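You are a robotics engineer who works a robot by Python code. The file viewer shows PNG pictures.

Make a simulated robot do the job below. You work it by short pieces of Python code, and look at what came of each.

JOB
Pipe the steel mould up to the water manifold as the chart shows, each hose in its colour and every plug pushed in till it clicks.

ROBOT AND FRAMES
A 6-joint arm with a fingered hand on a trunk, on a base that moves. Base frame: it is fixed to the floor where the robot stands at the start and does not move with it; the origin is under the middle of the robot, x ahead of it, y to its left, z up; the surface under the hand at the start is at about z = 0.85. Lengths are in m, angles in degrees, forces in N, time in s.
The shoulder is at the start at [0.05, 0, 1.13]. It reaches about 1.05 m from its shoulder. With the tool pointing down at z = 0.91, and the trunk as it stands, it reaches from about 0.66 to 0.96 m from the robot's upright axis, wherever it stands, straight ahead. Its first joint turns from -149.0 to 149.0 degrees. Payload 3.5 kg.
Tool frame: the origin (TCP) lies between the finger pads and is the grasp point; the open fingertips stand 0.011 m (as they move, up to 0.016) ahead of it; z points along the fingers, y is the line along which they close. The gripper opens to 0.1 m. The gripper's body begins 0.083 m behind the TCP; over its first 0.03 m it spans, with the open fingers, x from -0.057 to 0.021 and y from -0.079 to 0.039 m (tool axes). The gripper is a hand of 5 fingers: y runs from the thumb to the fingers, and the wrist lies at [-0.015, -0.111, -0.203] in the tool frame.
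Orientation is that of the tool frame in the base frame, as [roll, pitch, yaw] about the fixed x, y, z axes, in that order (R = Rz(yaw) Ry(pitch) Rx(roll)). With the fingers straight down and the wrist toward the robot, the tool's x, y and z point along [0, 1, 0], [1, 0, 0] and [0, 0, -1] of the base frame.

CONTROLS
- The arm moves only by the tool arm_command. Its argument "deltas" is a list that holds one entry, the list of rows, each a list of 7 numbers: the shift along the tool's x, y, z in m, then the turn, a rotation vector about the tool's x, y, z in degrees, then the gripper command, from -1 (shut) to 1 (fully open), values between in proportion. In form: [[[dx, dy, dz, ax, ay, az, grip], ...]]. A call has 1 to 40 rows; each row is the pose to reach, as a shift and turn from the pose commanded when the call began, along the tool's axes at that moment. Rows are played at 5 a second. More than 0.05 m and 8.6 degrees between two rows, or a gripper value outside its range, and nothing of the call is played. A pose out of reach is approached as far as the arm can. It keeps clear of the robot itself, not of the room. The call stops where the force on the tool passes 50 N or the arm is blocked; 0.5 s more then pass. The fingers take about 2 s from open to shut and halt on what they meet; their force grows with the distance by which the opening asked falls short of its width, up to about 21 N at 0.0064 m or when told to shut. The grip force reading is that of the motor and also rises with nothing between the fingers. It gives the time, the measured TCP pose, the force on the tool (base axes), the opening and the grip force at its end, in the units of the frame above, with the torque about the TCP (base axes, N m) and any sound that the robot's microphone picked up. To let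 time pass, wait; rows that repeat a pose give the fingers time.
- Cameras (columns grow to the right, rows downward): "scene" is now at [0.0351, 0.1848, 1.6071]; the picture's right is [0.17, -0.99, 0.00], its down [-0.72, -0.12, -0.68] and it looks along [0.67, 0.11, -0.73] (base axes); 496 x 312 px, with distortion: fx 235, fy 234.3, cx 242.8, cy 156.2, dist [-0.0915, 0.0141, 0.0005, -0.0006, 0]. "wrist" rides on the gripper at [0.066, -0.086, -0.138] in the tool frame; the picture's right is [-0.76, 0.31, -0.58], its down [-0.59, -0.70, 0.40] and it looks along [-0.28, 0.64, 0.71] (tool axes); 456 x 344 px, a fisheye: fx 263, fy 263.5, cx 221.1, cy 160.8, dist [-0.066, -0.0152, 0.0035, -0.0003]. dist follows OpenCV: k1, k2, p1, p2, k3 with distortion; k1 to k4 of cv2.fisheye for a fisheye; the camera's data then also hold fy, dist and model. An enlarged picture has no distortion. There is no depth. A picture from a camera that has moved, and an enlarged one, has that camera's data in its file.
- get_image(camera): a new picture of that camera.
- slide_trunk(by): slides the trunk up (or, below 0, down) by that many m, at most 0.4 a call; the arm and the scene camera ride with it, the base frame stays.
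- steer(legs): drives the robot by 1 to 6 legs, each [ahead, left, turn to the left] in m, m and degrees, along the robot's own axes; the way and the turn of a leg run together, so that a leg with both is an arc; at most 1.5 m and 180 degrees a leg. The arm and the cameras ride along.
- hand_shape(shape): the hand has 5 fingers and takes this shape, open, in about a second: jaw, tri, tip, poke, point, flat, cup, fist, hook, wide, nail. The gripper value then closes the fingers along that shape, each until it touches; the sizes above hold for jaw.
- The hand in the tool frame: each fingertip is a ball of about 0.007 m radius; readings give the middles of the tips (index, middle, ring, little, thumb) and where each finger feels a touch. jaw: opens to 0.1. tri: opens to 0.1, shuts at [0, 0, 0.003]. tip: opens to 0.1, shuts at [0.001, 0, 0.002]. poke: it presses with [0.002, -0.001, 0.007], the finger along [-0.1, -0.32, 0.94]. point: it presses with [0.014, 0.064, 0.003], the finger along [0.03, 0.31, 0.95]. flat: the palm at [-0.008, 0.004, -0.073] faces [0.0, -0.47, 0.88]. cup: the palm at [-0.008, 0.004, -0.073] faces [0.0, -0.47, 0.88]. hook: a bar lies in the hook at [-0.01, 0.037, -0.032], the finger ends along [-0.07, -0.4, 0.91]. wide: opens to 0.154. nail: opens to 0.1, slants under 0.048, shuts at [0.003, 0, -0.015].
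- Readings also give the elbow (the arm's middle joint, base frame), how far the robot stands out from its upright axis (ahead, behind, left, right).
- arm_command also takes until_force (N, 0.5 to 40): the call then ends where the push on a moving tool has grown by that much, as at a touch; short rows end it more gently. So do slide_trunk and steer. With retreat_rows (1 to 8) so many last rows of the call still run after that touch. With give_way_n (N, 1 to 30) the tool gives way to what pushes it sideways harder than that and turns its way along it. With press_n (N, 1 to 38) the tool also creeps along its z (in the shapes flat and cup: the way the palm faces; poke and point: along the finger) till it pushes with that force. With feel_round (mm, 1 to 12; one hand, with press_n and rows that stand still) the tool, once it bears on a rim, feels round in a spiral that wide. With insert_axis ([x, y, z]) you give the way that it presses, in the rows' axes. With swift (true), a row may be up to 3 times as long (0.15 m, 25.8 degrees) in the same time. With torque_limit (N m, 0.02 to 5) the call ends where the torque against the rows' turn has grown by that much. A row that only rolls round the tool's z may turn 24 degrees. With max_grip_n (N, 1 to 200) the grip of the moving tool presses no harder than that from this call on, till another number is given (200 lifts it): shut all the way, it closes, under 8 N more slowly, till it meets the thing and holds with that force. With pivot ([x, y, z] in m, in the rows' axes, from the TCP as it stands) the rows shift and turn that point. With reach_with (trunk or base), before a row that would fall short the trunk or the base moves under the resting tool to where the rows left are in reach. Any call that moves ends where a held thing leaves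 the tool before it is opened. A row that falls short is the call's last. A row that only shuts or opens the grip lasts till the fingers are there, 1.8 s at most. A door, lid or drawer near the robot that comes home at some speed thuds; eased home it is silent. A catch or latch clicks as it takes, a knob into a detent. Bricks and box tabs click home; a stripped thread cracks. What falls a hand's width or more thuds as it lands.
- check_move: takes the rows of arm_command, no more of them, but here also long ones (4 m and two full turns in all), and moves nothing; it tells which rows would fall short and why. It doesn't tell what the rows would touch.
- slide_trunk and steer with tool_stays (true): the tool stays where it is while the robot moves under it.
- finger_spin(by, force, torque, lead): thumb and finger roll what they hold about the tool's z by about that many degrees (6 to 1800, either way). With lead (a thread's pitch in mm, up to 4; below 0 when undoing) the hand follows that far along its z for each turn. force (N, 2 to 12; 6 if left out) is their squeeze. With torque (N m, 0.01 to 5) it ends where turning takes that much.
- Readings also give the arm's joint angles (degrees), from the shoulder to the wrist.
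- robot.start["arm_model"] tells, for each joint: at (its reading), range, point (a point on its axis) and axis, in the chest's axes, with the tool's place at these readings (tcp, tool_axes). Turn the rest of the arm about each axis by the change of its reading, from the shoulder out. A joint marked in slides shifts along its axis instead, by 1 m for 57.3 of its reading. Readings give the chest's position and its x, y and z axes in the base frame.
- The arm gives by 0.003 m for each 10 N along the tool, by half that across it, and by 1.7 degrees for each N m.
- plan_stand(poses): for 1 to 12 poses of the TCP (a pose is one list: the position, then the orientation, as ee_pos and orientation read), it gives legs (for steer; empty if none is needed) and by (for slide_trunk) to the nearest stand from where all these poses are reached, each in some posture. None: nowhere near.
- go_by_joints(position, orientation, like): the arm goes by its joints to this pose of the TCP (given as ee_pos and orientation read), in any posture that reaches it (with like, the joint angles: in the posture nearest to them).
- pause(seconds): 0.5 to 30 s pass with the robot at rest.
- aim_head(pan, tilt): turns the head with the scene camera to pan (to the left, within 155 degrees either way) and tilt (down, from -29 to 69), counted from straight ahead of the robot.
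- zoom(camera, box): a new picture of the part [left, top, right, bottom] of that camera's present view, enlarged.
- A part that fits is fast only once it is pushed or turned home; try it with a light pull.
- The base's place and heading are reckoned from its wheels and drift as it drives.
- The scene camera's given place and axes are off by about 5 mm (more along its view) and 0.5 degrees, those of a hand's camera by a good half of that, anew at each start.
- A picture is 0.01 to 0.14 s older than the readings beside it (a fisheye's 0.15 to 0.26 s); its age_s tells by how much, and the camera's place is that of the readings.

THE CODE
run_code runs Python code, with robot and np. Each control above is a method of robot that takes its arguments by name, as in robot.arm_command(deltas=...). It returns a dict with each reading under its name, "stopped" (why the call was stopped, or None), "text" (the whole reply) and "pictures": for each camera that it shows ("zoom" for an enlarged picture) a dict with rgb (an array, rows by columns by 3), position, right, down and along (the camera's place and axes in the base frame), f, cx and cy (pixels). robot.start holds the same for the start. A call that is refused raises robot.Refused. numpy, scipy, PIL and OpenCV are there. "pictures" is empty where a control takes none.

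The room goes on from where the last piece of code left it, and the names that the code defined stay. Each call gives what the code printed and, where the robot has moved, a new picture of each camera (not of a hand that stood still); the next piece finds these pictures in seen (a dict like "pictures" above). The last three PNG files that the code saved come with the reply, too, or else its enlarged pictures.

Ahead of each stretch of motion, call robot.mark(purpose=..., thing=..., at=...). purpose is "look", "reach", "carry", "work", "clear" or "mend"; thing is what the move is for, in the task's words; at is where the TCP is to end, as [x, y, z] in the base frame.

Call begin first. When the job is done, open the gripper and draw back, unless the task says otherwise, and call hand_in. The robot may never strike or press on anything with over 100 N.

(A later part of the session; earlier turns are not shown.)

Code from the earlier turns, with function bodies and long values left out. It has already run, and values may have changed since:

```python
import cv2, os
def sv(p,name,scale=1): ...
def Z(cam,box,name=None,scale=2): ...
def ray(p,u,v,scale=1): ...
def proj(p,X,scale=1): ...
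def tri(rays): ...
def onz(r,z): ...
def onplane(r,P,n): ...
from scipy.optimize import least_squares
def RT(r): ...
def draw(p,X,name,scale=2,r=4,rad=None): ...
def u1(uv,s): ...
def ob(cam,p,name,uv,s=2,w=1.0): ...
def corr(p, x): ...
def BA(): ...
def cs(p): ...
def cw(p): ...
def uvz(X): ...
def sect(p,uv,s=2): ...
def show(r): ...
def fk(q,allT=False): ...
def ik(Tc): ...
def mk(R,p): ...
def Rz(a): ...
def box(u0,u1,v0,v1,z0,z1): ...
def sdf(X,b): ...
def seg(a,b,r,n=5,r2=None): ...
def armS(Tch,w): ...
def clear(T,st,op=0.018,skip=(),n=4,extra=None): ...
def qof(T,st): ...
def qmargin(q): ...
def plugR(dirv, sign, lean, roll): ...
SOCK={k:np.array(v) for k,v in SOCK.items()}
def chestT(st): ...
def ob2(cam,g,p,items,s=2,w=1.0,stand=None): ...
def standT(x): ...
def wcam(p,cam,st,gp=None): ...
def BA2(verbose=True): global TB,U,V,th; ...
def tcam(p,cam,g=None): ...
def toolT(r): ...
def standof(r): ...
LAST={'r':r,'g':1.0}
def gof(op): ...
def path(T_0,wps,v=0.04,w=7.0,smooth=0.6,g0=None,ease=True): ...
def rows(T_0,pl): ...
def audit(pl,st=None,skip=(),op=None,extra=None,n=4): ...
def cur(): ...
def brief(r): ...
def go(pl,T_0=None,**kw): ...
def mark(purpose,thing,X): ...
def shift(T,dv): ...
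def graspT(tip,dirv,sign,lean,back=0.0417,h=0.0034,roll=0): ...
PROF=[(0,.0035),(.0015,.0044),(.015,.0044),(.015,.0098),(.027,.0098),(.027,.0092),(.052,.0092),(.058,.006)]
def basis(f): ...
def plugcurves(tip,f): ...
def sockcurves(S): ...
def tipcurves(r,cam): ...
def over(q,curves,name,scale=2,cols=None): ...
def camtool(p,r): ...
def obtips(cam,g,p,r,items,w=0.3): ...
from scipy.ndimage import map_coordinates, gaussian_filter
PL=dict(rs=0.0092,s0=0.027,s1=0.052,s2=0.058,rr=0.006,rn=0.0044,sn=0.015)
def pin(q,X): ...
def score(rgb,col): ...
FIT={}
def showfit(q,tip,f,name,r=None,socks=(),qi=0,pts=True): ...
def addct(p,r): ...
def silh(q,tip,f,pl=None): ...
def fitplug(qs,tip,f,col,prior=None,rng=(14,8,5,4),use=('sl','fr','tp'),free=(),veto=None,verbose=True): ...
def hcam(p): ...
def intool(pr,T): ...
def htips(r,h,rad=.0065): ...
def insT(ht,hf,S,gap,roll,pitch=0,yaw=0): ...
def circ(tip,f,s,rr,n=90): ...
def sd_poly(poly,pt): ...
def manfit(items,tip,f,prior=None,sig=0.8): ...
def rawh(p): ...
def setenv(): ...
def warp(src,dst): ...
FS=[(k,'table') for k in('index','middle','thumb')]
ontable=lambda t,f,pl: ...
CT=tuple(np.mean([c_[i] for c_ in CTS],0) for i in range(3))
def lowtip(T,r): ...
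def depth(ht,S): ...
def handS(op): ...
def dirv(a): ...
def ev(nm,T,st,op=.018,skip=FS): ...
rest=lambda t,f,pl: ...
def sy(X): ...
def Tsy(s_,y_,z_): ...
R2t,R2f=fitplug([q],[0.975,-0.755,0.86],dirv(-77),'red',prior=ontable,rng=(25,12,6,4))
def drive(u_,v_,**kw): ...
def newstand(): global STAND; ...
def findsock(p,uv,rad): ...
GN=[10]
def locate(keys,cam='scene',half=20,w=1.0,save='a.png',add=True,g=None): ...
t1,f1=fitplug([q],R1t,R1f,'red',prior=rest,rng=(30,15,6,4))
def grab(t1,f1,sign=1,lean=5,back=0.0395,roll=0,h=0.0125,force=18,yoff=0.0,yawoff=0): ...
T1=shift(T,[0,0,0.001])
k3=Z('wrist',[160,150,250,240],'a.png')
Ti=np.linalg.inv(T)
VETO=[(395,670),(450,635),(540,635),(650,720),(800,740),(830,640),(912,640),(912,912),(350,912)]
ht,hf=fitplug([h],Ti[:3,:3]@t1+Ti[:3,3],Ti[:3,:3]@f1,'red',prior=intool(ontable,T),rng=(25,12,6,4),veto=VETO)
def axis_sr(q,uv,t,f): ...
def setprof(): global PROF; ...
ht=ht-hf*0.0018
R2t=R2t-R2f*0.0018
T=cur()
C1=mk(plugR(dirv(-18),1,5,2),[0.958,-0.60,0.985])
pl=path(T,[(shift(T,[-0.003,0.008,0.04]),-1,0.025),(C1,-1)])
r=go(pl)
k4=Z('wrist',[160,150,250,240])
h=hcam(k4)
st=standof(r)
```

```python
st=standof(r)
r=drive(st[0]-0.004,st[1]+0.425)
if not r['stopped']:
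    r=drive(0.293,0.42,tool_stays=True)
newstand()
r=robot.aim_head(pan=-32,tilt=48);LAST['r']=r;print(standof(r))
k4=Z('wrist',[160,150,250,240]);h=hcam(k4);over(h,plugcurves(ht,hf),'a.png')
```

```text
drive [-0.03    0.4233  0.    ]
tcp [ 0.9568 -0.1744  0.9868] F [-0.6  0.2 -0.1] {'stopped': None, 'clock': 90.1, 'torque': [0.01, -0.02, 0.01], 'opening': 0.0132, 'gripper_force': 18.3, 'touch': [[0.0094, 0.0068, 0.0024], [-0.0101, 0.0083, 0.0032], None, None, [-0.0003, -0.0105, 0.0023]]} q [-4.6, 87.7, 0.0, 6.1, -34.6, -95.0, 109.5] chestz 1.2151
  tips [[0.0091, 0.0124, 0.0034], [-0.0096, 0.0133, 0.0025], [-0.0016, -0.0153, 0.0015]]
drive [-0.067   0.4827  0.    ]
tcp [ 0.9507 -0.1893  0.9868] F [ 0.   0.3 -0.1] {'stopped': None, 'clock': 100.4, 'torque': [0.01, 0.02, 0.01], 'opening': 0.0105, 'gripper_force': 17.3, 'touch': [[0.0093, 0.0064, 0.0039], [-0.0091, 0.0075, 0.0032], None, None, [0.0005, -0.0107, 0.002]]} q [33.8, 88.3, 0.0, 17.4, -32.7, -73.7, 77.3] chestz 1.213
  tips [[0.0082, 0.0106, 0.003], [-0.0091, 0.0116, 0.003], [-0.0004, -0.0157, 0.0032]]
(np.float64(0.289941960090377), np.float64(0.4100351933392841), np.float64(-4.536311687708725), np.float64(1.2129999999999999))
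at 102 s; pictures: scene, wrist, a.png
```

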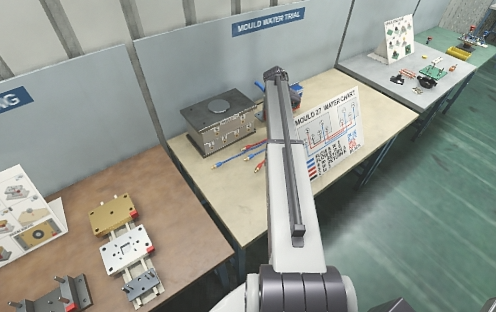

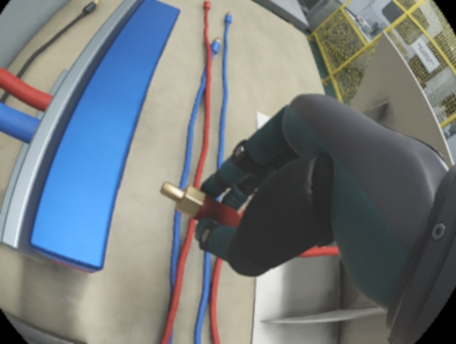

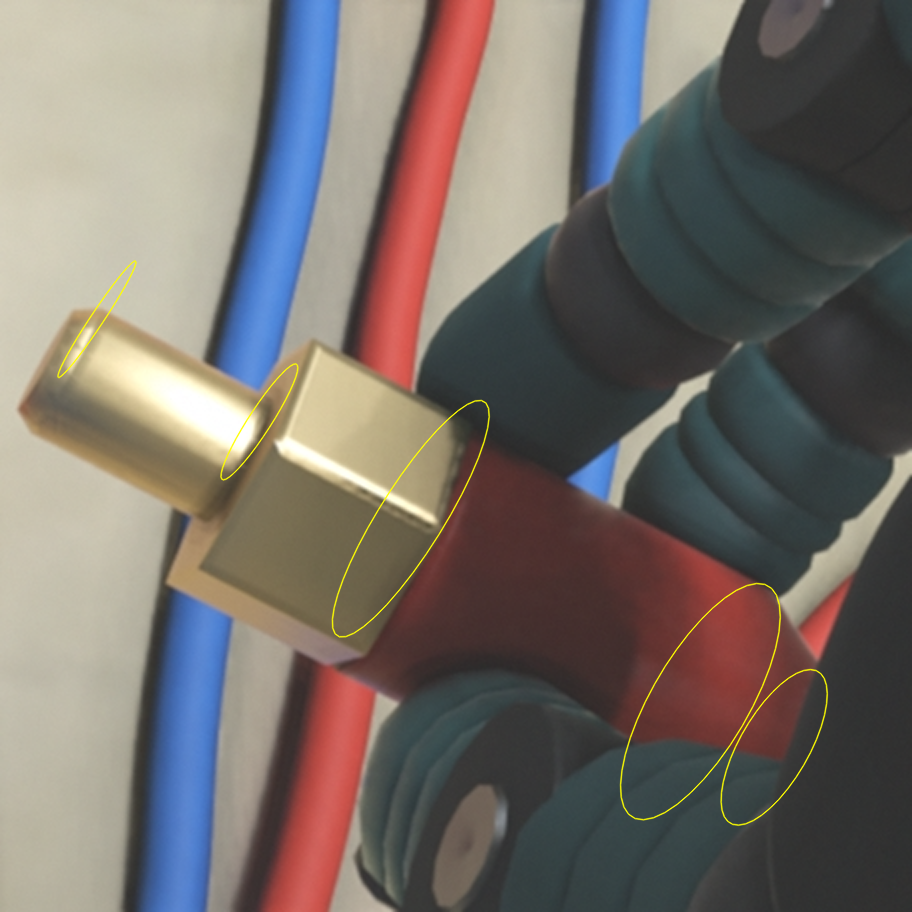

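```python
def silh2(q,tip,f,pl):
    E=[e for e in silh(q,tip,f,pl) if e[2]!='no']
    o=q['position'];w=o-tip;w=w-f*(w@f);D=np.linalg.norm(w);w/=D;n=np.cross(f,w)
    for sg in(1,-1):
        c=pl['rn']/D;e=c*w+sg*np.sqrt(1-c*c)*n
        for s in np.linspace(.002,.012,12): X=tip-f*s+pl['rn']*e;E.append((X,X-e*.001,'no',f))
    sg=-1 if (o-tip)@f>0 else 1   # which half of the end face is the outline
    for a in np.linspace(-1.2,1.2,9):
        e=sg*np.cos(a)*w+np.sin(a)*n;X=tip+.0035*e;E.append((X,X-f*.001,'nt',np.cross(f,e)))
    return E
def fit2(q,tip,f,col,prior=None,rng=(14,8,5,3),veto=None,use=('sl','fr','tp','no','nt'),verbose=True):
    tip0=np.array(tip,float);f0,a,b=basis(f);x=np.zeros(5)
    def unp(x):
        ff=f0+a*x[3]+b*x[4];ff/=np.linalg.norm(ff);return tip0-f0*.03+x[:3]+ff*.03,ff
    im=gaussian_filter(q['rgb'].astype(float),(.6,.6,0));SC=score(q['rgb'],col);Hh,Ww=im.shape[:2]
    for R_ in rng:
        t_,f_=unp(x);M=[]
        for i,(X,Xi,kind,tg) in enumerate(silh2(q,t_,f_,PL)):
            if kind not in use: continue
            p0=pin(q,X)[0];tg=pin(q,X+tg*.0005)[0]-p0;nn=np.array([tg[1],-tg[0]])/np.linalg.norm(tg)
            if nn@(p0-pin(q,Xi)[0])<0: nn=-nn
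            ts=np.arange(-R_-2,R_+2.01,.25);pp=p0+ts[:,None]*nn
            if pp.min()<1 or pp[:,0].max()>Ww-2 or pp[:,1].max()>Hh-2: continue
            if kind in('no','nt') or col=='black':
                pr=np.stack([map_coordinates(im[...,c_],[pp[:,1],pp[:,0]],order=1) for c_ in range(3)],1);pr=np.log(pr+25)
                df=pr[:-10]-pr[10:];gr=np.linalg.norm(df-df.mean(1,keepdims=True)*(.5 if col!='black' or kind in('no','nt') else 0),axis=1);tc=(ts[:-10]+ts[10:])/2
                j=np.argmax(gr*np.exp(-(tc/(1.5*R_))**2))
                if gr[j]<.06 or j in(0,len(gr)-1): continue
                lo,hi=max(0,j-4),min(len(gr),j+5);wv=np.clip(gr[lo:hi]-gr[j]*.6,0,None);te=(wv@tc[lo:hi])/wv.sum()
            else:
                pr=map_coordinates(SC,[pp[:,1],pp[:,0]],order=1);gr=pr[:-16]-pr[16:];j=np.argmax(gr)
                if gr[j]<0.18 or j in(0,len(gr)-1) or pr[j]<0.3: continue
                sg_=pr[j:j+17];mid=(sg_[0]+sg_[-1])/2;jj=np.argmax(sg_<mid);te=ts[j+jj-1]+.25*(sg_[jj-1]-mid)/(sg_[jj-1]-sg_[jj])
            if veto is not None and cv2.pointPolygonTest(np.array(veto,np.float32),tuple(float(v) for v in (p0+te*nn)*2+.5),False)>=0: continue
            M.append((0,i,p0+te*nn,nn))
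        def res(x):
            t_,f_=unp(x);E=silh2(q,t_,f_,PL)
            return np.r_[[(pin(q,E[i][0])[0]-p)@nn/1.0 for _,i,p,nn in M],x[:3]/.01,x[3:5]/.2,prior(t_,f_,PL) if prior else []]
        s=least_squares(res,x,x_scale=.001,loss='soft_l1');x=s.x
    t_,f_=unp(x);FIT['M']=M
    if verbose: print('edges',len(M),'rms',np.sqrt(np.mean(s.fun[:len(M)]**2)).round(2),'prior',s.fun[len(M)+5:].round(1),'tip',t_,'dir',f_,'ctr',t_-f_*.038)
    return t_,f_
a3_,b3_=fit2(hcam(k3),ht,hf,'red',veto=VETO)
a3_,b3_=fit2(hcam(k3),ht,hf,'red',veto=VETO,prior=intool(ontable,mk(plugR(f1*[1,1,0],1,5,1),[0,0,0.8637])))
f_=Rz(-5)@hf
ht4,hf4=fit2(h,ht-hf*.038+f_*.038,f_,'red',veto=VETO,rng=(16,8,5,3));showfit(h,ht4,hf4,'b.png')
locate(['1','2','3','4','5','6'],half=22)
names=BA2();setenv();print(standof(r),cur()[:3,3])
```

```text
edges 75 rms 0.99 prior [] tip [ 0.0372 -0.0014  0.0065] dir [ 0.9954 -0.0045  0.0959] ctr [-0.0006 -0.0012  0.0029]
edges 75 rms 0.99 prior [ 1.1 -0.3] tip [ 0.0371 -0.0012  0.0068] dir [ 0.9957 -0.0087  0.092 ] ctr [-0.0007 -0.0009  0.0033]
edges 62 rms 0.68 prior [] tip [ 0.0374 -0.0052  0.007 ] dir [ 0.9898 -0.0663  0.1259] ctr [-0.0002 -0.0027  0.0022]
1 [ 7.2 -4.8] 0.74 84; 2 [ 6.7 -4.3] 0.7 77; 3 [ 6.3 -4.2] 0.71 76; 4 [ 6.1 -3.6] 0.66 71; 5 [ 7.5 -4.4] 0.78 83; 6 [ 6.7 -3.8] 0.74 86; 
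cost 37.5 433 scene [-0.5423 -0.3329 -0.2059] [-0.0004 -0.0019  0.0211] wrist [-0.0587 -0.3404 -0.2702] [-0.0011  0.0021  0.0067] stand [-0.0016 -0.0018  0.0089] th 4.2951512146838455
big []
(np.float64(0.28846165922725764), np.float64(0.41696857067660176), np.float64(-4.4586649046813704), np.float64(1.213)) [ 0.95   -0.1814  0.9868]
at 102 s; pictures: b.png, a.png
```

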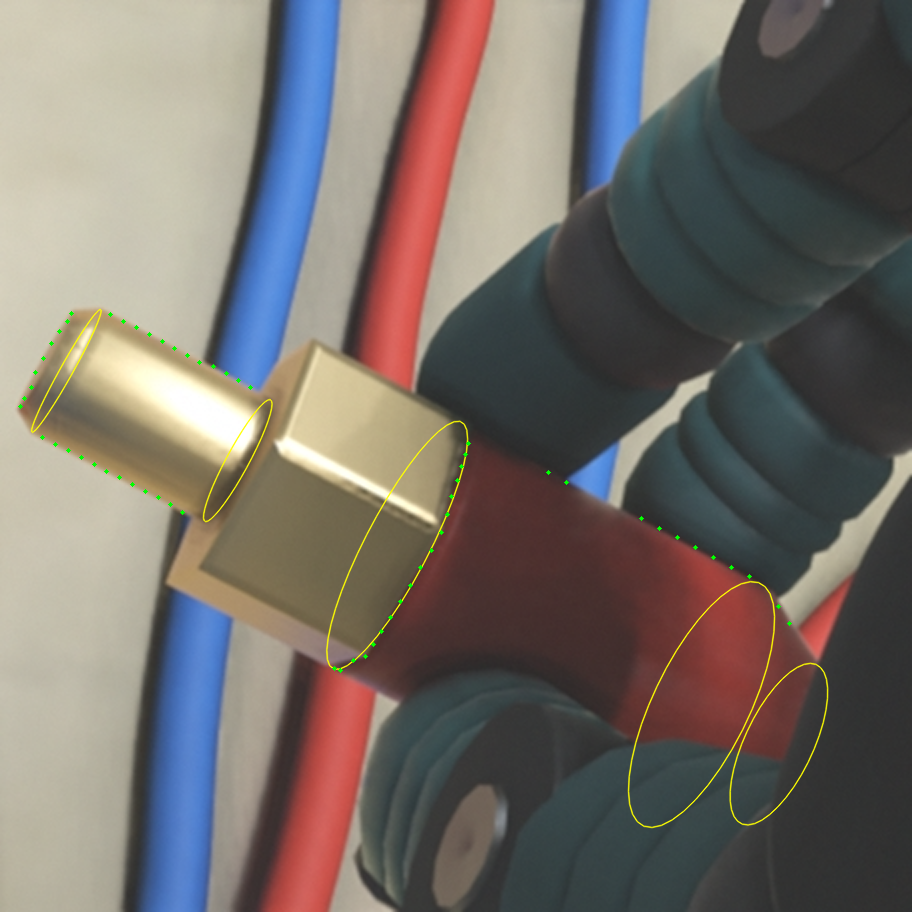

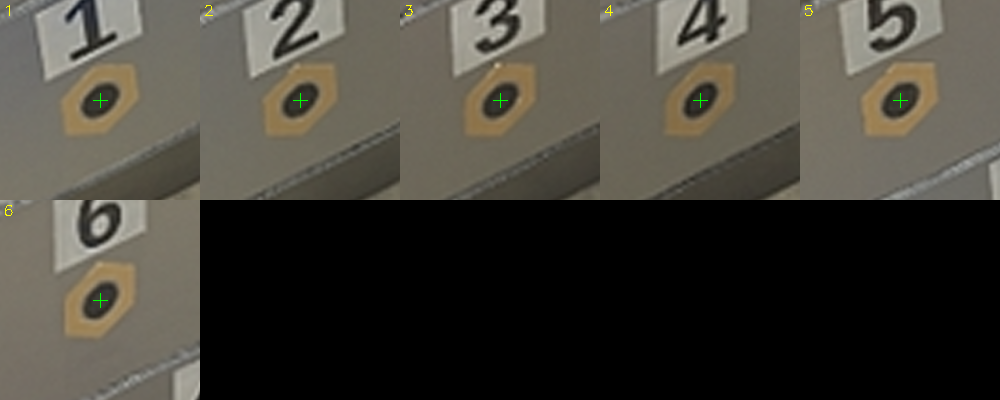

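```python
ht,hf=ht4,hf4;rl=2
Vw=shift(insT(ht,hf,SOCK['RA'],0.04,rl),[0,0.0,0.075])
pl=path(cur(),[(Vw,-1,0.025)]);audit(pl)
audit(path(Vw,[(shift(insT(ht,hf,SOCK['RA'],0.012,rl),[0,0,0.04]),-1),(insT(ht,hf,SOCK['RA'],0.004,rl),-1)],v=.015),n=6)
print(clear(insT(ht,hf,SOCK['RA'],-0.0135,rl),standof(r),n=7))
r=go(pl)
k4=Z('wrist',[155,150,250,245]);h=hcam(k4);addct(k4,r)
ht,hf=fit2(h,ht,hf,'red',veto=VETO,rng=(16,8,5,3));showfit(h,ht,hf,'b.png')
full=robot.get_image(camera='wrist')['pictures']['wrist'];uv=proj(tcam(full,'w'),SOCK['RA'])[0];print(uv)
k5=Z('wrist',[int(uv[0]-45),int(uv[1]-45),int(uv[0]+45),int(uv[1]+45)]);q=tcam(k5,'w');over(q,sum([sockcurves(SOCK[k]) for k in('RA','FA','RB')],[]),'a.png')
```

```text
5 rows; clear [(0.0245, 4, ('boom', 'chart')), (0.0546, 0, ('thumb', 'man')), (0.0609, 0, ('index', 'man')), (0.078, 0, ('middle', 'man'))]
 qmin [ 34.  87.   0.  15. -32. -73.  64.] qmax [ 35.  88.   0.  17. -27. -63.  76.] maxstep [1. 0. 0. 1. 2. 4. 4.]
8 rows; clear [(0.0142, 3, ('boom', 'chart')), (0.0274, 7, ('cam', 'mould')), (0.0279, 7, ('index', 'man')), (0.0313, 7, ('thumb', 'man')), (0.0334, 7, ('palm', 'man')), (0.0353, 7, ('middle', 'table'))]
 qmin [ 34.  82.   0.  15. -29. -63.  64.] qmax [ 35.  87.   0.  17. -27. -59.  68.] maxstep [0. 1. 0. 0. 0. 1. 1.]
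[(0.0104, 'index', 'man'), (0.0138, 'thumb', 'man'), (0.0164, 'palm', 'man'), (0.0187, 'fore', 'man'), (0.0274, 'cam', 'mould'), (0.0282, 'middle', 'man'), (0.0283, 'boom', 'chart')]
tcp [ 0.9437 -0.1696  0.9741] F [-0.8  0.8  0.1] {'stopped': None, 'clock': 103.5, 'torque': [-0.01, 0.0, 0.02], 'opening': 0.0105, 'gripper_force': 18.1, 'touch': [[0.0091, 0.0059, 0.0033], [-0.009, 0.0072, 0.0035], None, None, [0.0002, -0.0109, 0.0026]], "joints allow a turn about the tool's z of": [40.0, -120.0]} q [35.3, 87.0, 0.0, 15.2, -27.2, -62.5, 63.7] chestz 1.213
  tips [[0.0082, 0.0106, 0.003], [-0.0091, 0.0116, 0.003], [-0.0004, -0.0157, 0.0032]]
edges 64 rms 0.48 prior [] tip [ 0.0373 -0.0051  0.0074] dir [ 0.9892 -0.0638  0.132 ] ctr [-0.0003 -0.0027  0.0024]
[104.0156 195.075 ]
at 103 s; pictures: scene, wrist, b.png, a.png
```

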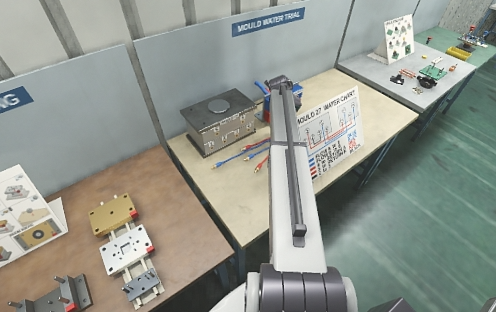

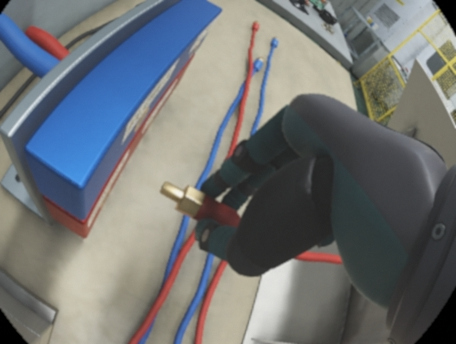

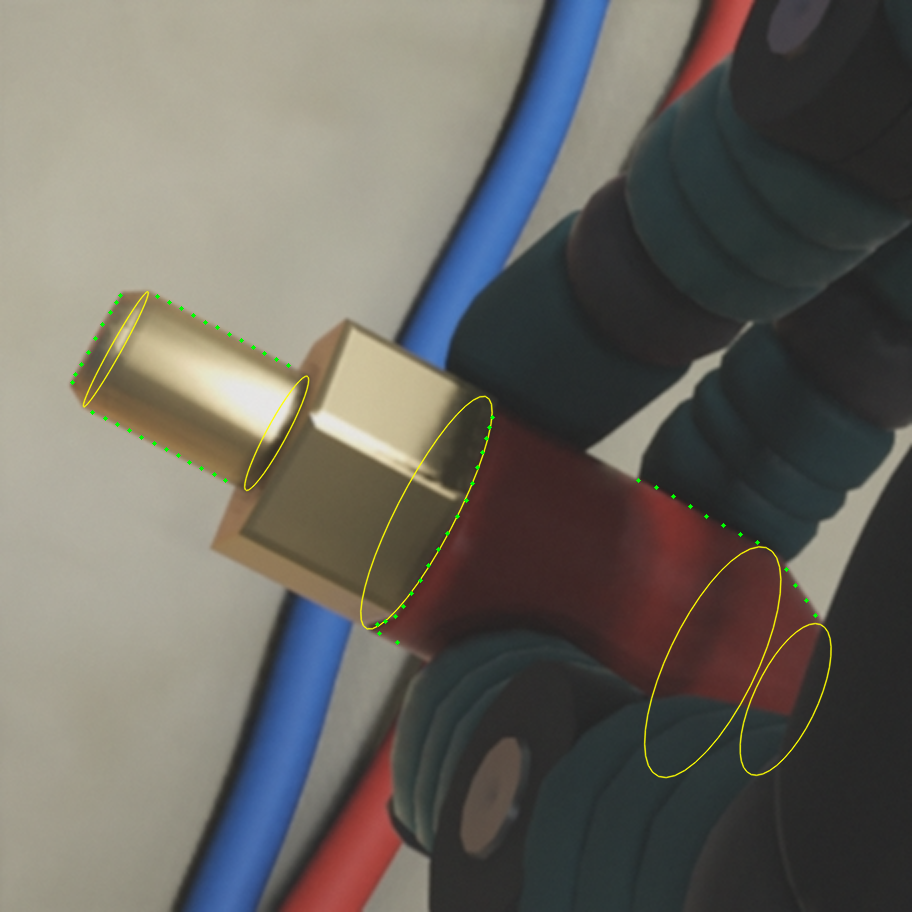

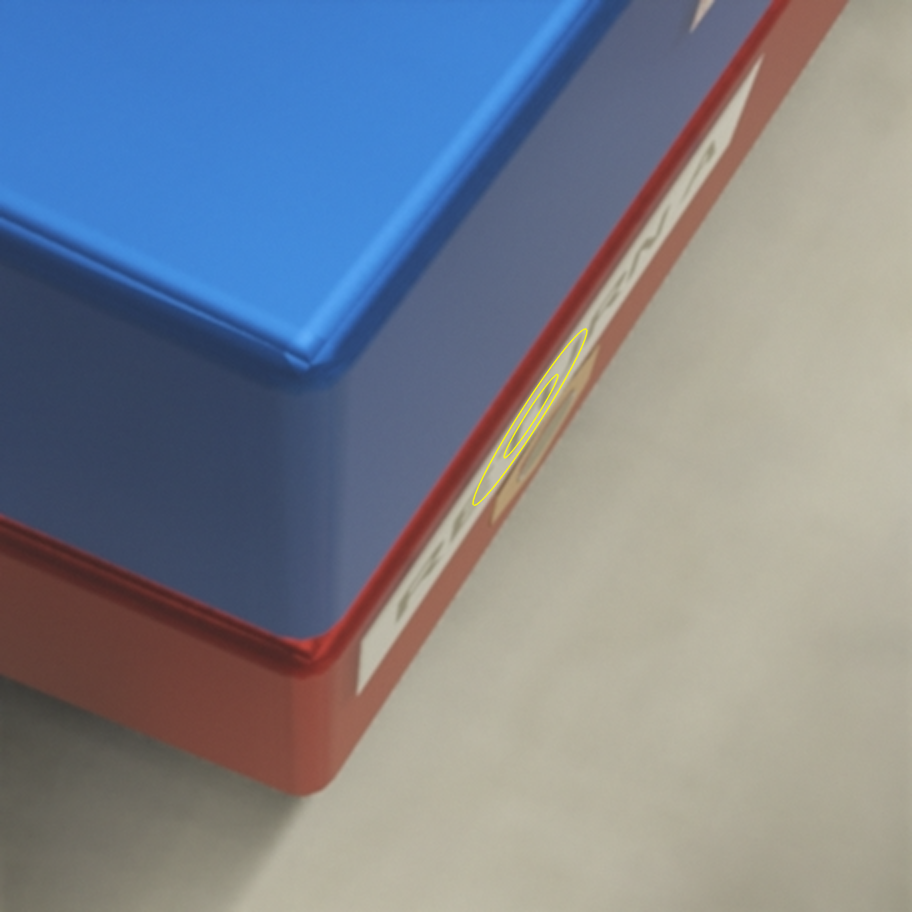

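```python
print(onz(ray(q,546,436,2),SOCK['RA'][2]),SOCK['RA'])
GN[0]+=1;ob2('w',GN[0],k5,{'RA':(546,436)},w=.7)
names=BA2();setenv()
# express the socket relative to the hand through the fixed camera mount, then carry on from the commanded pose
hq=hcam(k5);Tm=cur();Tc=Tm.copy()
def wview(hq,T):
    q=dict(hq)
    for k in('right','down','along'): q[k]=T[:3,:3]@hq[k]
    q['position']=T[:3,:3]@hq['position']+T[:3,3];return q
S1=onz(ray(wview(hq,Tm),546,436,2),SOCK['RA'][2]);S2=onz(ray(tcam(k5,'w'),546,436,2),SOCK['RA'][2]);print(S1,S2,SOCK['RA'],Tm[:3,3])
S=(S1+S2)/2
pl=path(Tm,[(shift(insT(ht,hf,S,0.012,rl),[0,0,0.04]),-1,.02),(insT(ht,hf,S,0.004,rl),-1,.015)]);audit(pl)
r=go(pl,T_0=Tm)
k6=Z('wrist',[140,140,250,250]);h=hcam(k6);addct(k6,r)
ht6,hf6=fit2(h,ht,hf,'red',veto=None,use=('no','nt','fr'),rng=(8,5,3));showfit(h,ht6,hf6,'b.png')
print(depth(ht6,S),cur()[:3,:3]@hf6)
```

```text
[ 1.0177 -0.1658  0.8953] [ 1.0203 -0.1671  0.8953]
cost 38.0 441 scene [-0.5983 -0.3144 -0.1925] [-0.0008 -0.0025  0.021 ] wrist [-0.1079 -0.3445 -0.2717] [-0.0012  0.0018  0.0066] stand [ 0.0001 -0.0048  0.0108] th 4.28038264784678
big []
[ 1.0182 -0.1685  0.8953] [ 1.0196 -0.1667  0.8953] [ 1.0198 -0.1668  0.8953] [ 0.9455 -0.1708  0.9741]
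7 rows; clear [(0.0129, 2, ('boom', 'chart')), (0.028, 6, ('cam', 'mould')), (0.0287, 6, ('index', 'man')), (0.0325, 6, ('thumb', 'man'))]
 qmin [ 34.  82.   0.  15. -29. -63.  64.] qmax [ 35.  87.   0.  17. -27. -58.  68.] maxstep [0. 1. 0. 0. 0. 1. 1.]
tcp [ 0.9756 -0.1685  0.8958] F [-0.2  0.7 -0.9] {'stopped': None, 'clock': 105.2, 'torque': [0.0, -0.01, 0.0], 'opening': 0.0102, 'gripper_force': 18.2, 'touch': [[0.0093, 0.0061, 0.0032], [-0.0092, 0.0079, 0.0038], None, None, [-0.0002, -0.0107, 0.0026]], "joints allow a turn about the tool's z of": [20.0, -100.0]} q [33.8, 81.5, 0.0, 16.9, -29.1, -58.3, 68.8] chestz 1.213
  tips [[0.0082, 0.0106, 0.003], [-0.0073, 0.0117, 0.0042], [-0.0008, -0.0162, 0.0012]]
edges 34 rms 0.44 prior [] tip [ 0.0378 -0.0067  0.0051] dir [ 0.99   -0.0929  0.1064] ctr [ 0.0002 -0.0032  0.001 ]
[-0.0048  0.0033  0.0007] [0.9993 0.0245 0.0273]
at 105 s; pictures: scene, wrist, b.png
```

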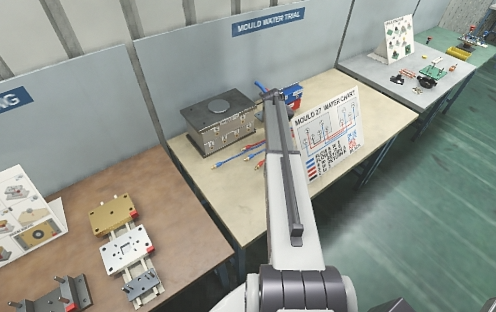

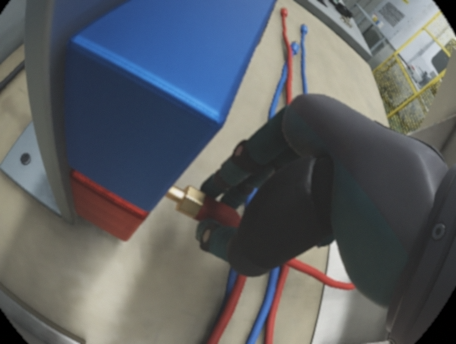

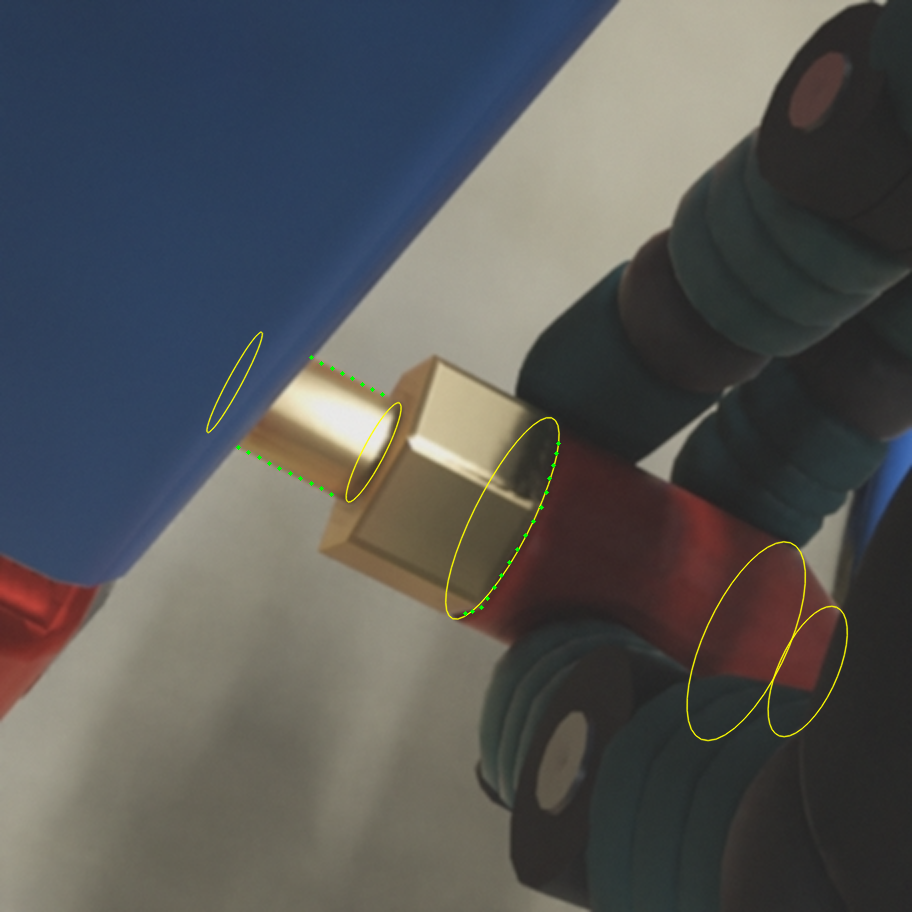

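```python
def vetoT(h):
    # thumb and palm outline, carried over from the reference zoom
    s=h['f']/k3['f'];return [((u_-2*k3['cx'])*s+2*h['cx'],(v_-2*k3['cy'])*s+2*h['cy']) for u_,v_ in [(395,685),(450,650),(540,650),(650,725),(790,745),(825,640),(1000,640),(1000,1000),(340,1000)]]
def near(t0,f0,st=.0006,sf=.012):
    v=np.array(CT[0]);v=v/np.linalg.norm(v)
    return lambda t,f,pl: np.array([((t-f*.038)-(t0-f0*.038))@v/st,(f-f0)@v/sf])
ht6,hf6=fit2(h,ht,hf,'red',veto=vetoT(h),use=('no','fr','sl','tp'),rng=(8,5,3),prior=near(ht,hf));print(ht,hf)
Tc=LAST['cmd'];print('cmd',Tc[:3,3],'tip-S1',Tc[:3,:3]@ht6+Tc[:3,3]-S1,Tc[:3,:3]@hf6)
qq=tcam(k6,'w');print('cam meas',qq['position'],'cam cmd',Tc[:3,:3]@h['position']+Tc[:3,3])
print('view: cam meas',tcam(k5,'w')['position'],Tm[:3,:3]@h['position']+Tm[:3,3])
```

```text
edges 48 rms 0.49 prior [-0.3  3. ] tip [ 0.0373 -0.0059  0.0064] dir [ 0.9902 -0.092   0.1047] ctr [-0.0004 -0.0024  0.0024]
[ 0.0373 -0.0051  0.0074] [ 0.9892 -0.0638  0.132 ]
cmd [ 0.9767 -0.1704  0.8976] tip-S1 [-0.0034  0.0017  0.001 ] [0.9992 0.0274 0.0282]
cam meas [ 1.0283 -0.0945  1.0396] cam cmd [ 1.0276 -0.0953  1.0401]
view: cam meas [ 0.9982 -0.0941  1.115 ] [ 0.9971 -0.0953  1.1162]
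at 105 s; pictures: none, as the robot has not moved
```

```python
ht,hf=ht6,hf6;S=S1+[0,0.0001,0.0008]
T1=insT(ht,hf,S,0.003,rl)
mark('work','red hose plug into RETURN A',insT(ht,hf,S,-0.0135,rl)[:3,3])
r=go([(T1,-1)]+[(shift(T1,[0.0025*i,0,0]),-1) for i in range(1,9)],T_0=Tc,until_force=4)
print(r['text'][-400:]);print('tip rel socket',depth(ht,S))
k7=Z('wrist',[140,140,250,250]);h=hcam(k7);over(h,plugcurves(ht,hf),'a.png')
```

```text
tcp [ 0.9804 -0.1704  0.8968] F [-2.6  0.2 -0.5] {'stopped': "stopped in row 5: the force on the tool changed by as much as was asked; the commanded pose now lies on the row's line, as far along as the tool got", 'clock': 107.0, 'torque': [0.01, -0.04, -0.03], 'opening': 0.01, 'gripper_force': 17.6, 'touch': [[0.0072, 0.0056, 0.0032], [-0.0085, 0.0077, 0.0047], None, None, [0.0005, -0.0107, 0.0018]], "joints allow a turn about the tool's z of": [10.0, -100.0], 'stopped in row 5': "the force on the tool changed by as much as was asked; the commanded pose now lies on the row's line, as far along as the tool got"} q [33.3, 81.7, 0.0, 17.6, -30.5, -60.9, 70.0] chestz 1.213
  tips [[0.0082, 0.0106, 0.003], [-0.0086, 0.0119, 0.0043], [-0.0008, -0.0162, 0.0012]]
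, 0.0]
robot x, y, heading: [0.2617, 0.4373, -0.3]
stands out: [0.804, 0.335, 0.31, 0.582]
chest position: [0.2617, 0.4369, 1.213]
chest axes: [[0.9999, -0.0118, 0.0007], [0.0118, 0.9999, 0.0004], [-0.0007, -0.0004, 1.0]]
head pan, tilt: [-31.9, 47.9]
stopped in row 5: the force on the tool changed by as much as was asked; the commanded pose now lies on the row's line, as far along as the tool got
tip rel socket [ 0.0003  0.0004 -0.0018]
at 107 s; pictures: scene, wrist, a.png
```

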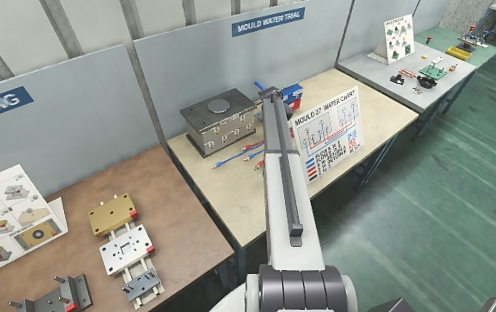

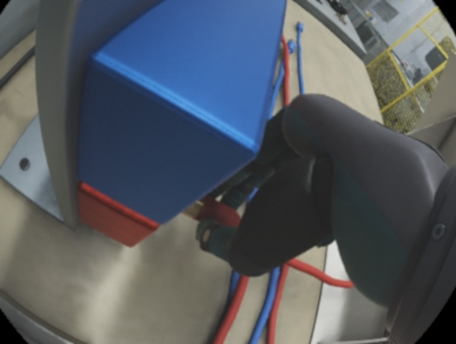

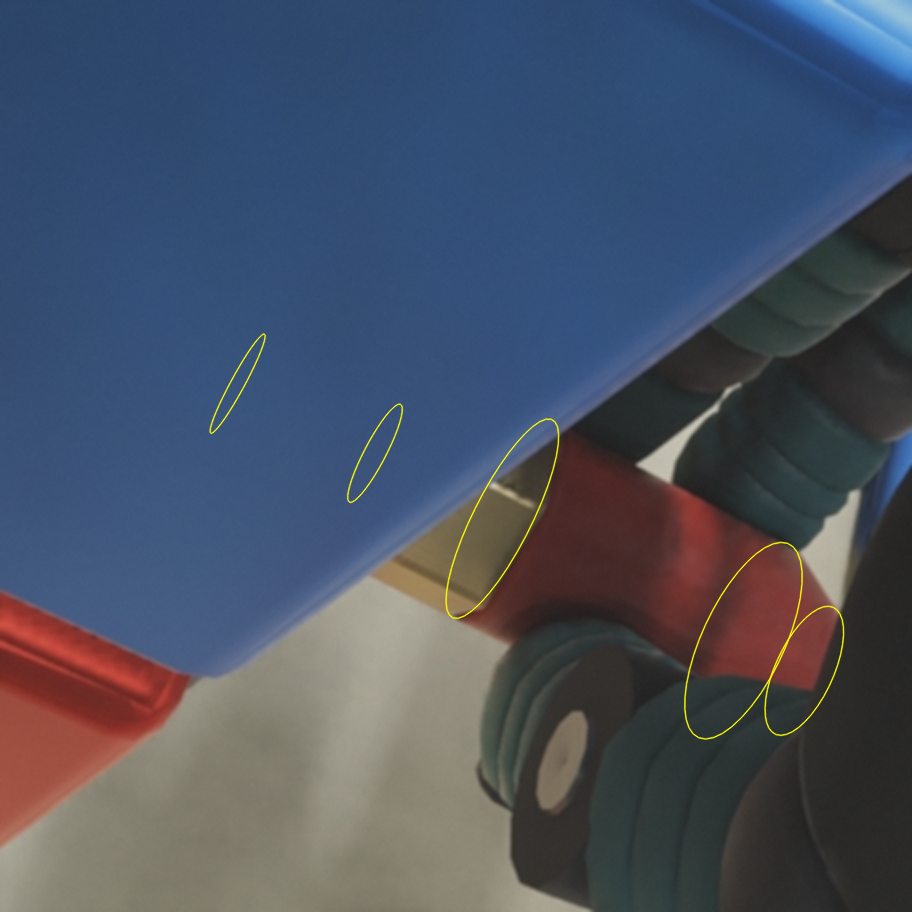

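```python
def axis_tool(): return [float(a) for a in cur()[:3,:3].T@np.array([1.,0,0])]
def still(n=3): return [[[0,0,0,0,0,0,-1.0]]*n]
r=robot.arm_command(deltas=still(3),press_n=4,feel_round=3,insert_axis=axis_tool());LAST['r']=r;brief(r);print(r['text'][-500:]);print('tip rel socket',depth(ht,S))
k7=Z('wrist',[140,140,250,250]);h=hcam(k7);over(h,plugcurves(ht,hf),'a.png')
```

```text
tcp [ 0.9862 -0.1689  0.8977] F [-1.3 -0.   0.6] {'stopped': None, 'clock': 123.7, 'mean force': [-2.38, 0.37, -0.11], 'torque': [-0.01, -0.03, -0.01], 'opening': 0.01, 'gripper_force': 18.2, 'touch': [[0.0093, 0.0071, 0.0029], [-0.0087, 0.0071, 0.0038], None, None, [0.0004, -0.011, 0.0032]], "joints allow a turn about the tool's z of": [10.0, -100.0], 'the tool went since the first touch': [0.0054, 0.0023, 0.0004]} q [33.0, 81.8, 0.0, 17.7, -30.3, -60.7, 69.8] chestz 1.2131
  tips [[0.0082, 0.0106, 0.003], [-0.0086, 0.0119, 0.0043], [0.0002, -0.0164, 0.0015]]
32]]
joint angles: [33.0, 81.8, 0.0, 17.7, -30.3, -60.7, 69.8]
elbow: [0.8788, 0.06, 1.1165]
joints allow a turn about the tool's z of: [10.0, -100.0]
the tool went since the first touch: [0.0054, 0.0023, 0.0004]
trunk travel left (down, up): [-0.71, 0.0]
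robot x, y, heading: [0.2617, 0.4373, -0.3]
stands out: [0.808, 0.335, 0.31, 0.579]
chest position: [0.2617, 0.437, 1.2131]
chest axes: [[0.9999, -0.0118, 0.0006], [0.0118, 0.9999, 0.0003], [-0.0007, -0.0003, 1.0]]
head pan, tilt: [-31.9, 47.9]
tip rel socket [ 0.0061  0.0024 -0.0007]
at 124 s; pictures: scene, wrist, a.png
```

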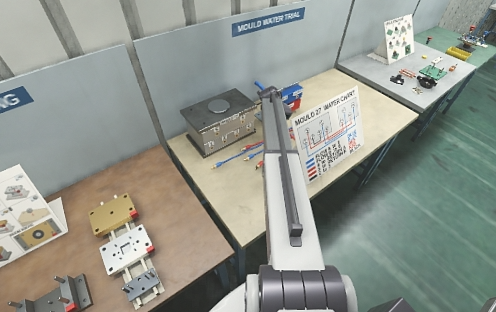

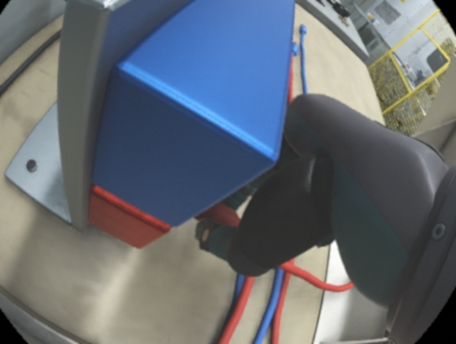

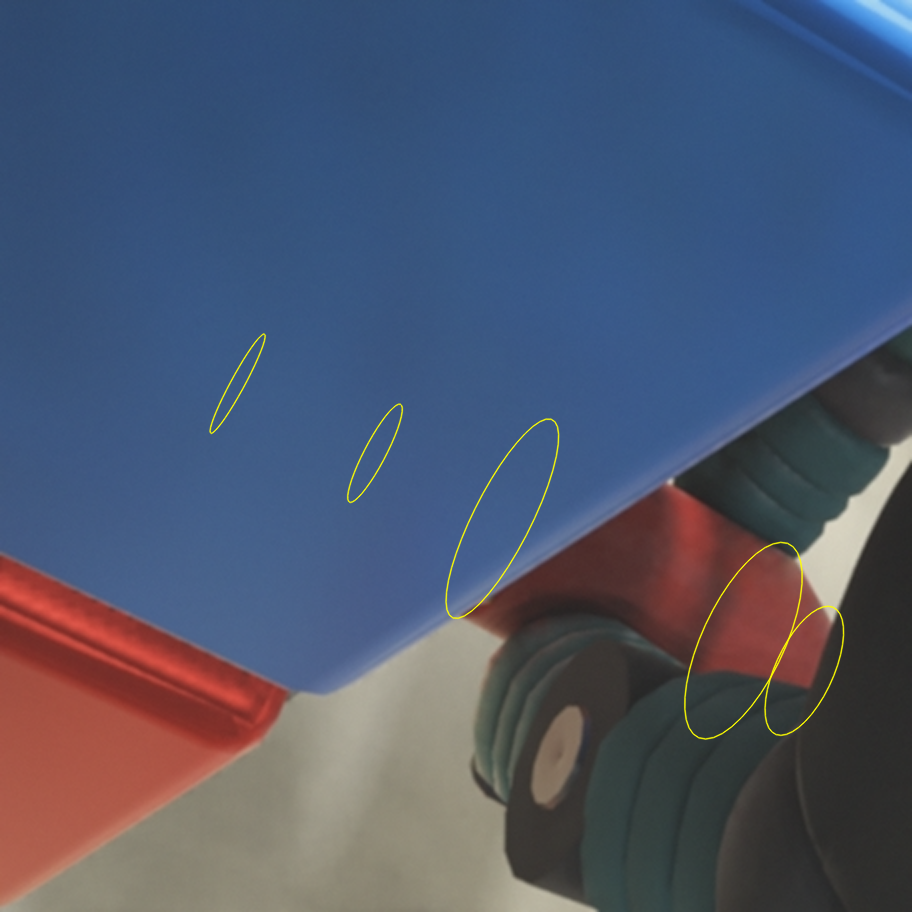

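```python
print(SOCK)
print(cur())
```

```text
{'1': array([1.0197, 0.2126, 0.8953]), '2': array([1.0196, 0.1428, 0.8952]), '3': array([1.0197, 0.0728, 0.8953]), '4': array([1.0196, 0.003 , 0.8953]), '5': array([1.0197, 0.1778, 0.965 ]), '6': array([1.0198, 0.0379, 0.965 ]), 'RA': array([ 1.0198, -0.1668,  0.8953]), 'RB': array([ 1.0196, -0.2667,  0.8953]), 'FA': array([ 1.0198, -0.2068,  0.965 ]), 'FB': array([ 1.0197, -0.3166,  0.9648])}
[[ 0.9906 -0.0845  0.1071  0.9862]
 [-0.0877 -0.9958  0.0255 -0.1689]
 [ 0.1045 -0.0347 -0.9939  0.8977]
 [ 0.      0.      0.      1.    ]]
at 124 s; pictures: none, as the robot has not moved
```

```python
mark('work','red hose plug into RETURN A',[0.994,-0.169,0.898])
T=cur()
pl=[(shift(T,[0.002*k,0,0]),-1.0) for k in range(1,9)]
r=go(pl,until_force=25)
print(r['text'])
print(depth(ht,S))
```

```text
tcp [ 0.9954 -0.1694  0.8967] F [-16.5  -3.1   1.7] {'stopped': None, 'clock': 125.8, 'torque': [0.01, -0.01, -0.09], 'opening': 0.0102, 'gripper_force': 18.1, 'touch': [[0.0075, 0.0074, 0.0034], [-0.01, 0.0082, 0.0041], None, None, [-0.0047, -0.0103, 0.0021]], "joints allow a turn about the tool's z of": [10.0, -90.0]} q [32.4, 81.8, 0.0, 18.3, -30.8, -61.6, 70.4] chestz 1.215
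  tips [[0.0082, 0.0106, 0.003], [-0.0099, 0.0122, 0.0042], [-0.0051, -0.0149, 0.0027]]
clock: 125.8
ee_pos: [1.0041, -0.1007, 0.8967]
orientation: [-177.8, -5.5, -1.8]
force: [-16.3, -4.1, 1.7]
torque: [0.01, -0.01, -0.09]
opening: 0.0102
gripper_force: 18.1
shape: tri
fingertips: [[0.0082, 0.0106, 0.003], [-0.0099, 0.0122, 0.0042], [-0.0234, -0.0199, -0.054], [-0.0313, -0.0169, -0.0615], [-0.0051, -0.0149, 0.0027]]
touch: [[0.0075, 0.0074, 0.0034], [-0.01, 0.0082, 0.0041], -, -, [-0.0047, -0.0103, 0.0021]]
joint angles: [32.4, 81.8, 0.0, 18.3, -30.8, -61.6, 70.4]
elbow: [0.8936, 0.0565, 1.1162]
joints allow a turn about the tool's z of: [10.0, -90.0]
trunk travel left (down, up): [-0.71, 0.0]
robot x, y, heading: [0.2616, 0.4373, -0.3]
stands out: [0.82, 0.335, 0.31, 0.579]
chest position: [0.2595, 0.437, 1.215]
chest axes: [[0.9999, -0.0121, 0.0021], [0.0121, 0.9999, 0.0005], [-0.0021, -0.0005, 1.0]]
head pan, tilt: [-31.9, 47.9]
[ 0.0152  0.0015 -0.002 ]
at 126 s; pictures: scene, wrist
```

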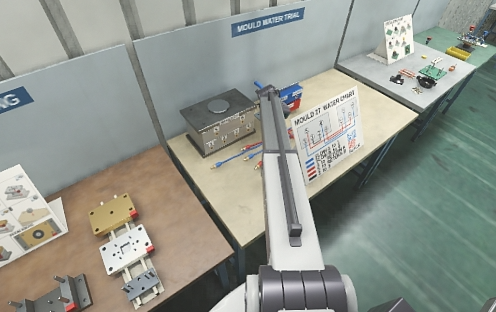

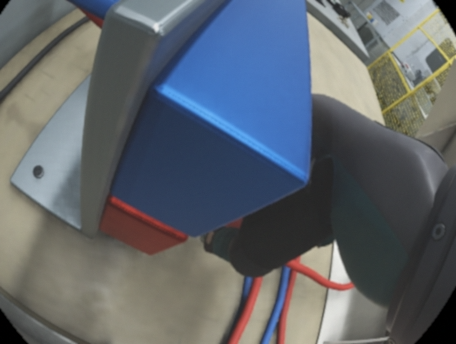

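```python
p=Z('wrist',[170,185,290,285],'a.png')
print(p['rgb'].shape)
p2=Z('scene',[235,75,315,135],'b.png')
```

```text
(456, 456, 3)
at 126 s; pictures: a.png, b.png
```

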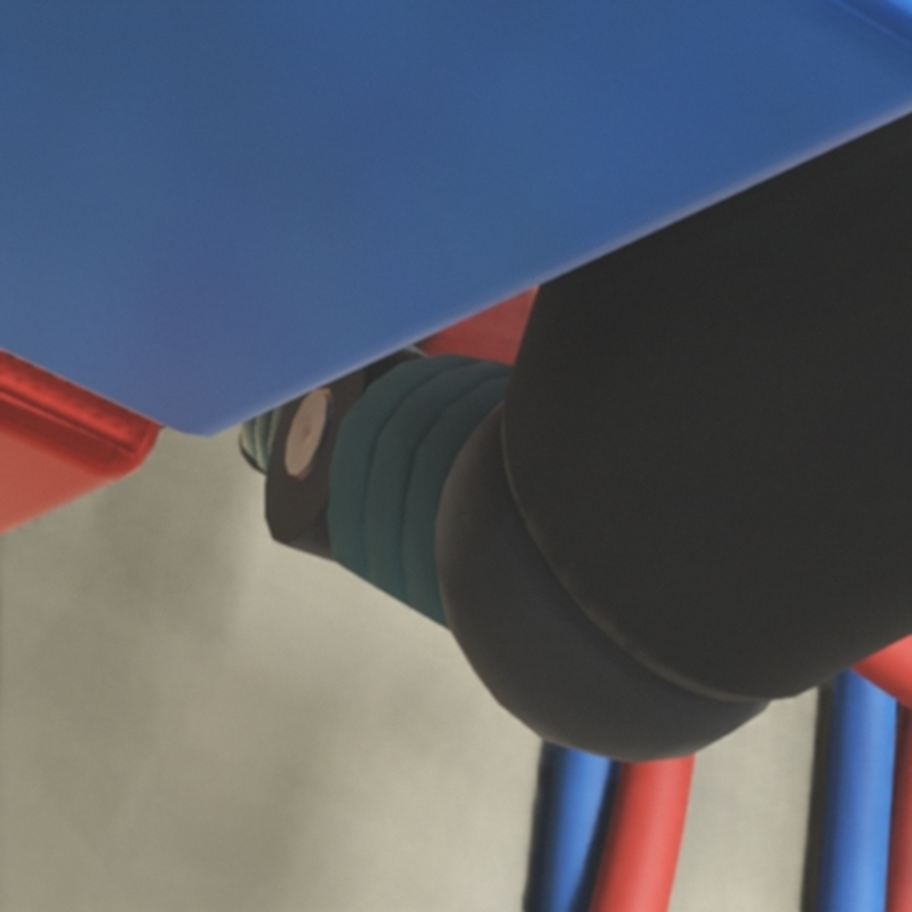

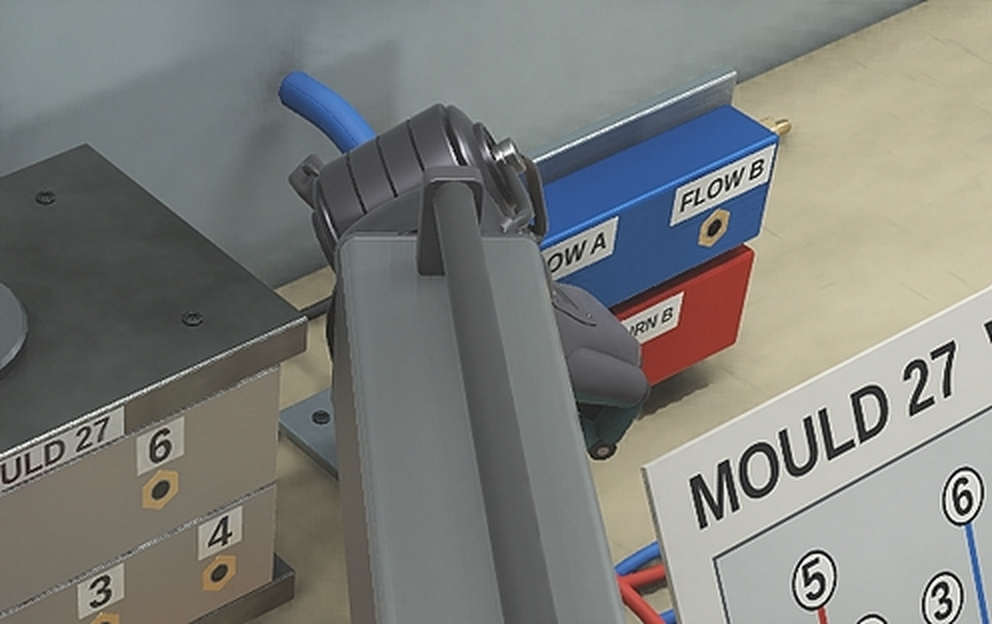

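```python
T=LAST['cmd']
pl=[(shift(T,[0.001*k,0,0]),-1.0) for k in range(1,7)]
r=go(pl,T_0=T,until_force=12,max_grip_n=200)
print([l for l in r['text'].split('\n') if l.split(':')[0] not in ('ee_pos','orientation','force','torque','opening','shape','fingertips','touch','joint angles','elbow','chest axes','chest position','stands out')])
print(depth(ht,S))
```

```text
tcp [ 1.0007 -0.17    0.8972] F [-16.7  -1.8   2.7] {'stopped': None, 'clock': 127.4, 'torque': [0.0, 0.02, -0.08], 'opening': 0.0129, 'gripper_force': 21.2, 'touch': [[0.0069, 0.0074, 0.0035], [-0.0084, 0.0083, 0.004], None, None, [-0.0056, -0.0093, 0.0019]], "joints allow a turn about the tool's z of": [0.0, -90.0], 'heard': 'snap'} q [32.2, 81.9, 0.0, 18.6, -30.8, -61.8, 70.6] chestz 1.215
  tips [[0.0077, 0.0122, 0.0031], [-0.0085, 0.0132, 0.0042], [-0.0068, -0.0137, 0.0015]]
['clock: 127.4', 'gripper_force: 21.2', "joints allow a turn about the tool's z of: [0.0, -90.0]", 'trunk travel left (down, up): [-0.71, 0.0]', 'robot x, y, heading: [0.2616, 0.4373, -0.3]', 'head pan, tilt: [-31.9, 47.9]', 'heard: snap']
[ 0.0205  0.0009 -0.0015]
at 127 s; pictures: scene, wrist
```

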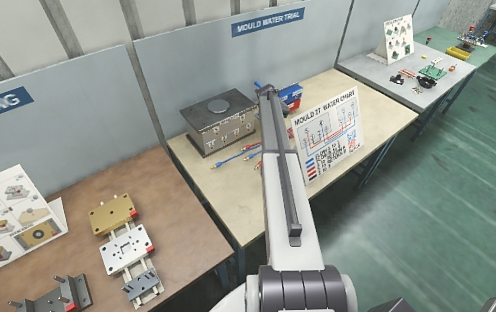

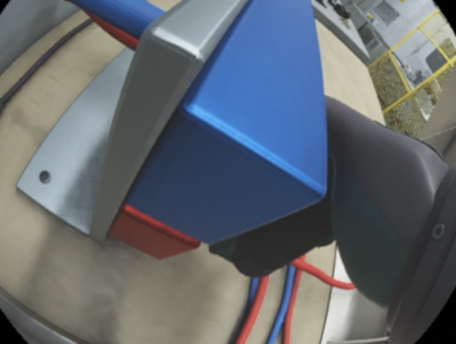

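```python
mark('work','light pull on red plug in RETURN A',[0.993,-0.17,0.897])
T=LAST['cmd'];print(T[:3,3])
pl=[(shift(T,[-x,0,0]),-1.0) for x in (0.004,0.008,0.011,0.013,0.015,0.016,0.016,0.016)]
r=go(pl,T_0=T)
print(r.get('mean force'), [k for k in r])
```

```text
[ 1.0082 -0.1689  0.8977]
tcp [ 0.9964 -0.1679  0.8978] F [10.6 -1.1  2.9] {'stopped': None, 'clock': 129.1, 'mean force': [10.91, -1.51, 2.49], 'torque': [-0.01, -0.06, 0.03], 'opening': 0.0134, 'gripper_force': 20.8, 'touch': [[0.0084, 0.0076, 0.003], [-0.0075, 0.0081, 0.0045], None, None, [-0.0034, -0.0088, 0.0023]], "joints allow a turn about the tool's z of": [10.0, -100.0]} q [32.5, 81.9, 0.0, 18.0, -30.4, -60.8, 70.2] chestz 1.2145
  tips [[0.0074, 0.012, 0.0031], [-0.0069, 0.0138, 0.0041], [-0.0027, -0.0142, 0.0019]]
[10.91, -1.51, 2.49] ['stopped', 'text', 'clock', 'ee_pos', 'orientation', 'force', 'mean force', 'torque', 'opening', 'gripper_force', 'shape', 'fingertips', 'touch', 'joint angles', 'elbow', "joints allow a turn about the tool's z of", 'trunk travel left (down, up)', 'robot x, y, heading', 'stands out', 'chest position', 'chest axes', 'head pan, tilt', 'pictures']
at 129 s; pictures: scene, wrist
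```

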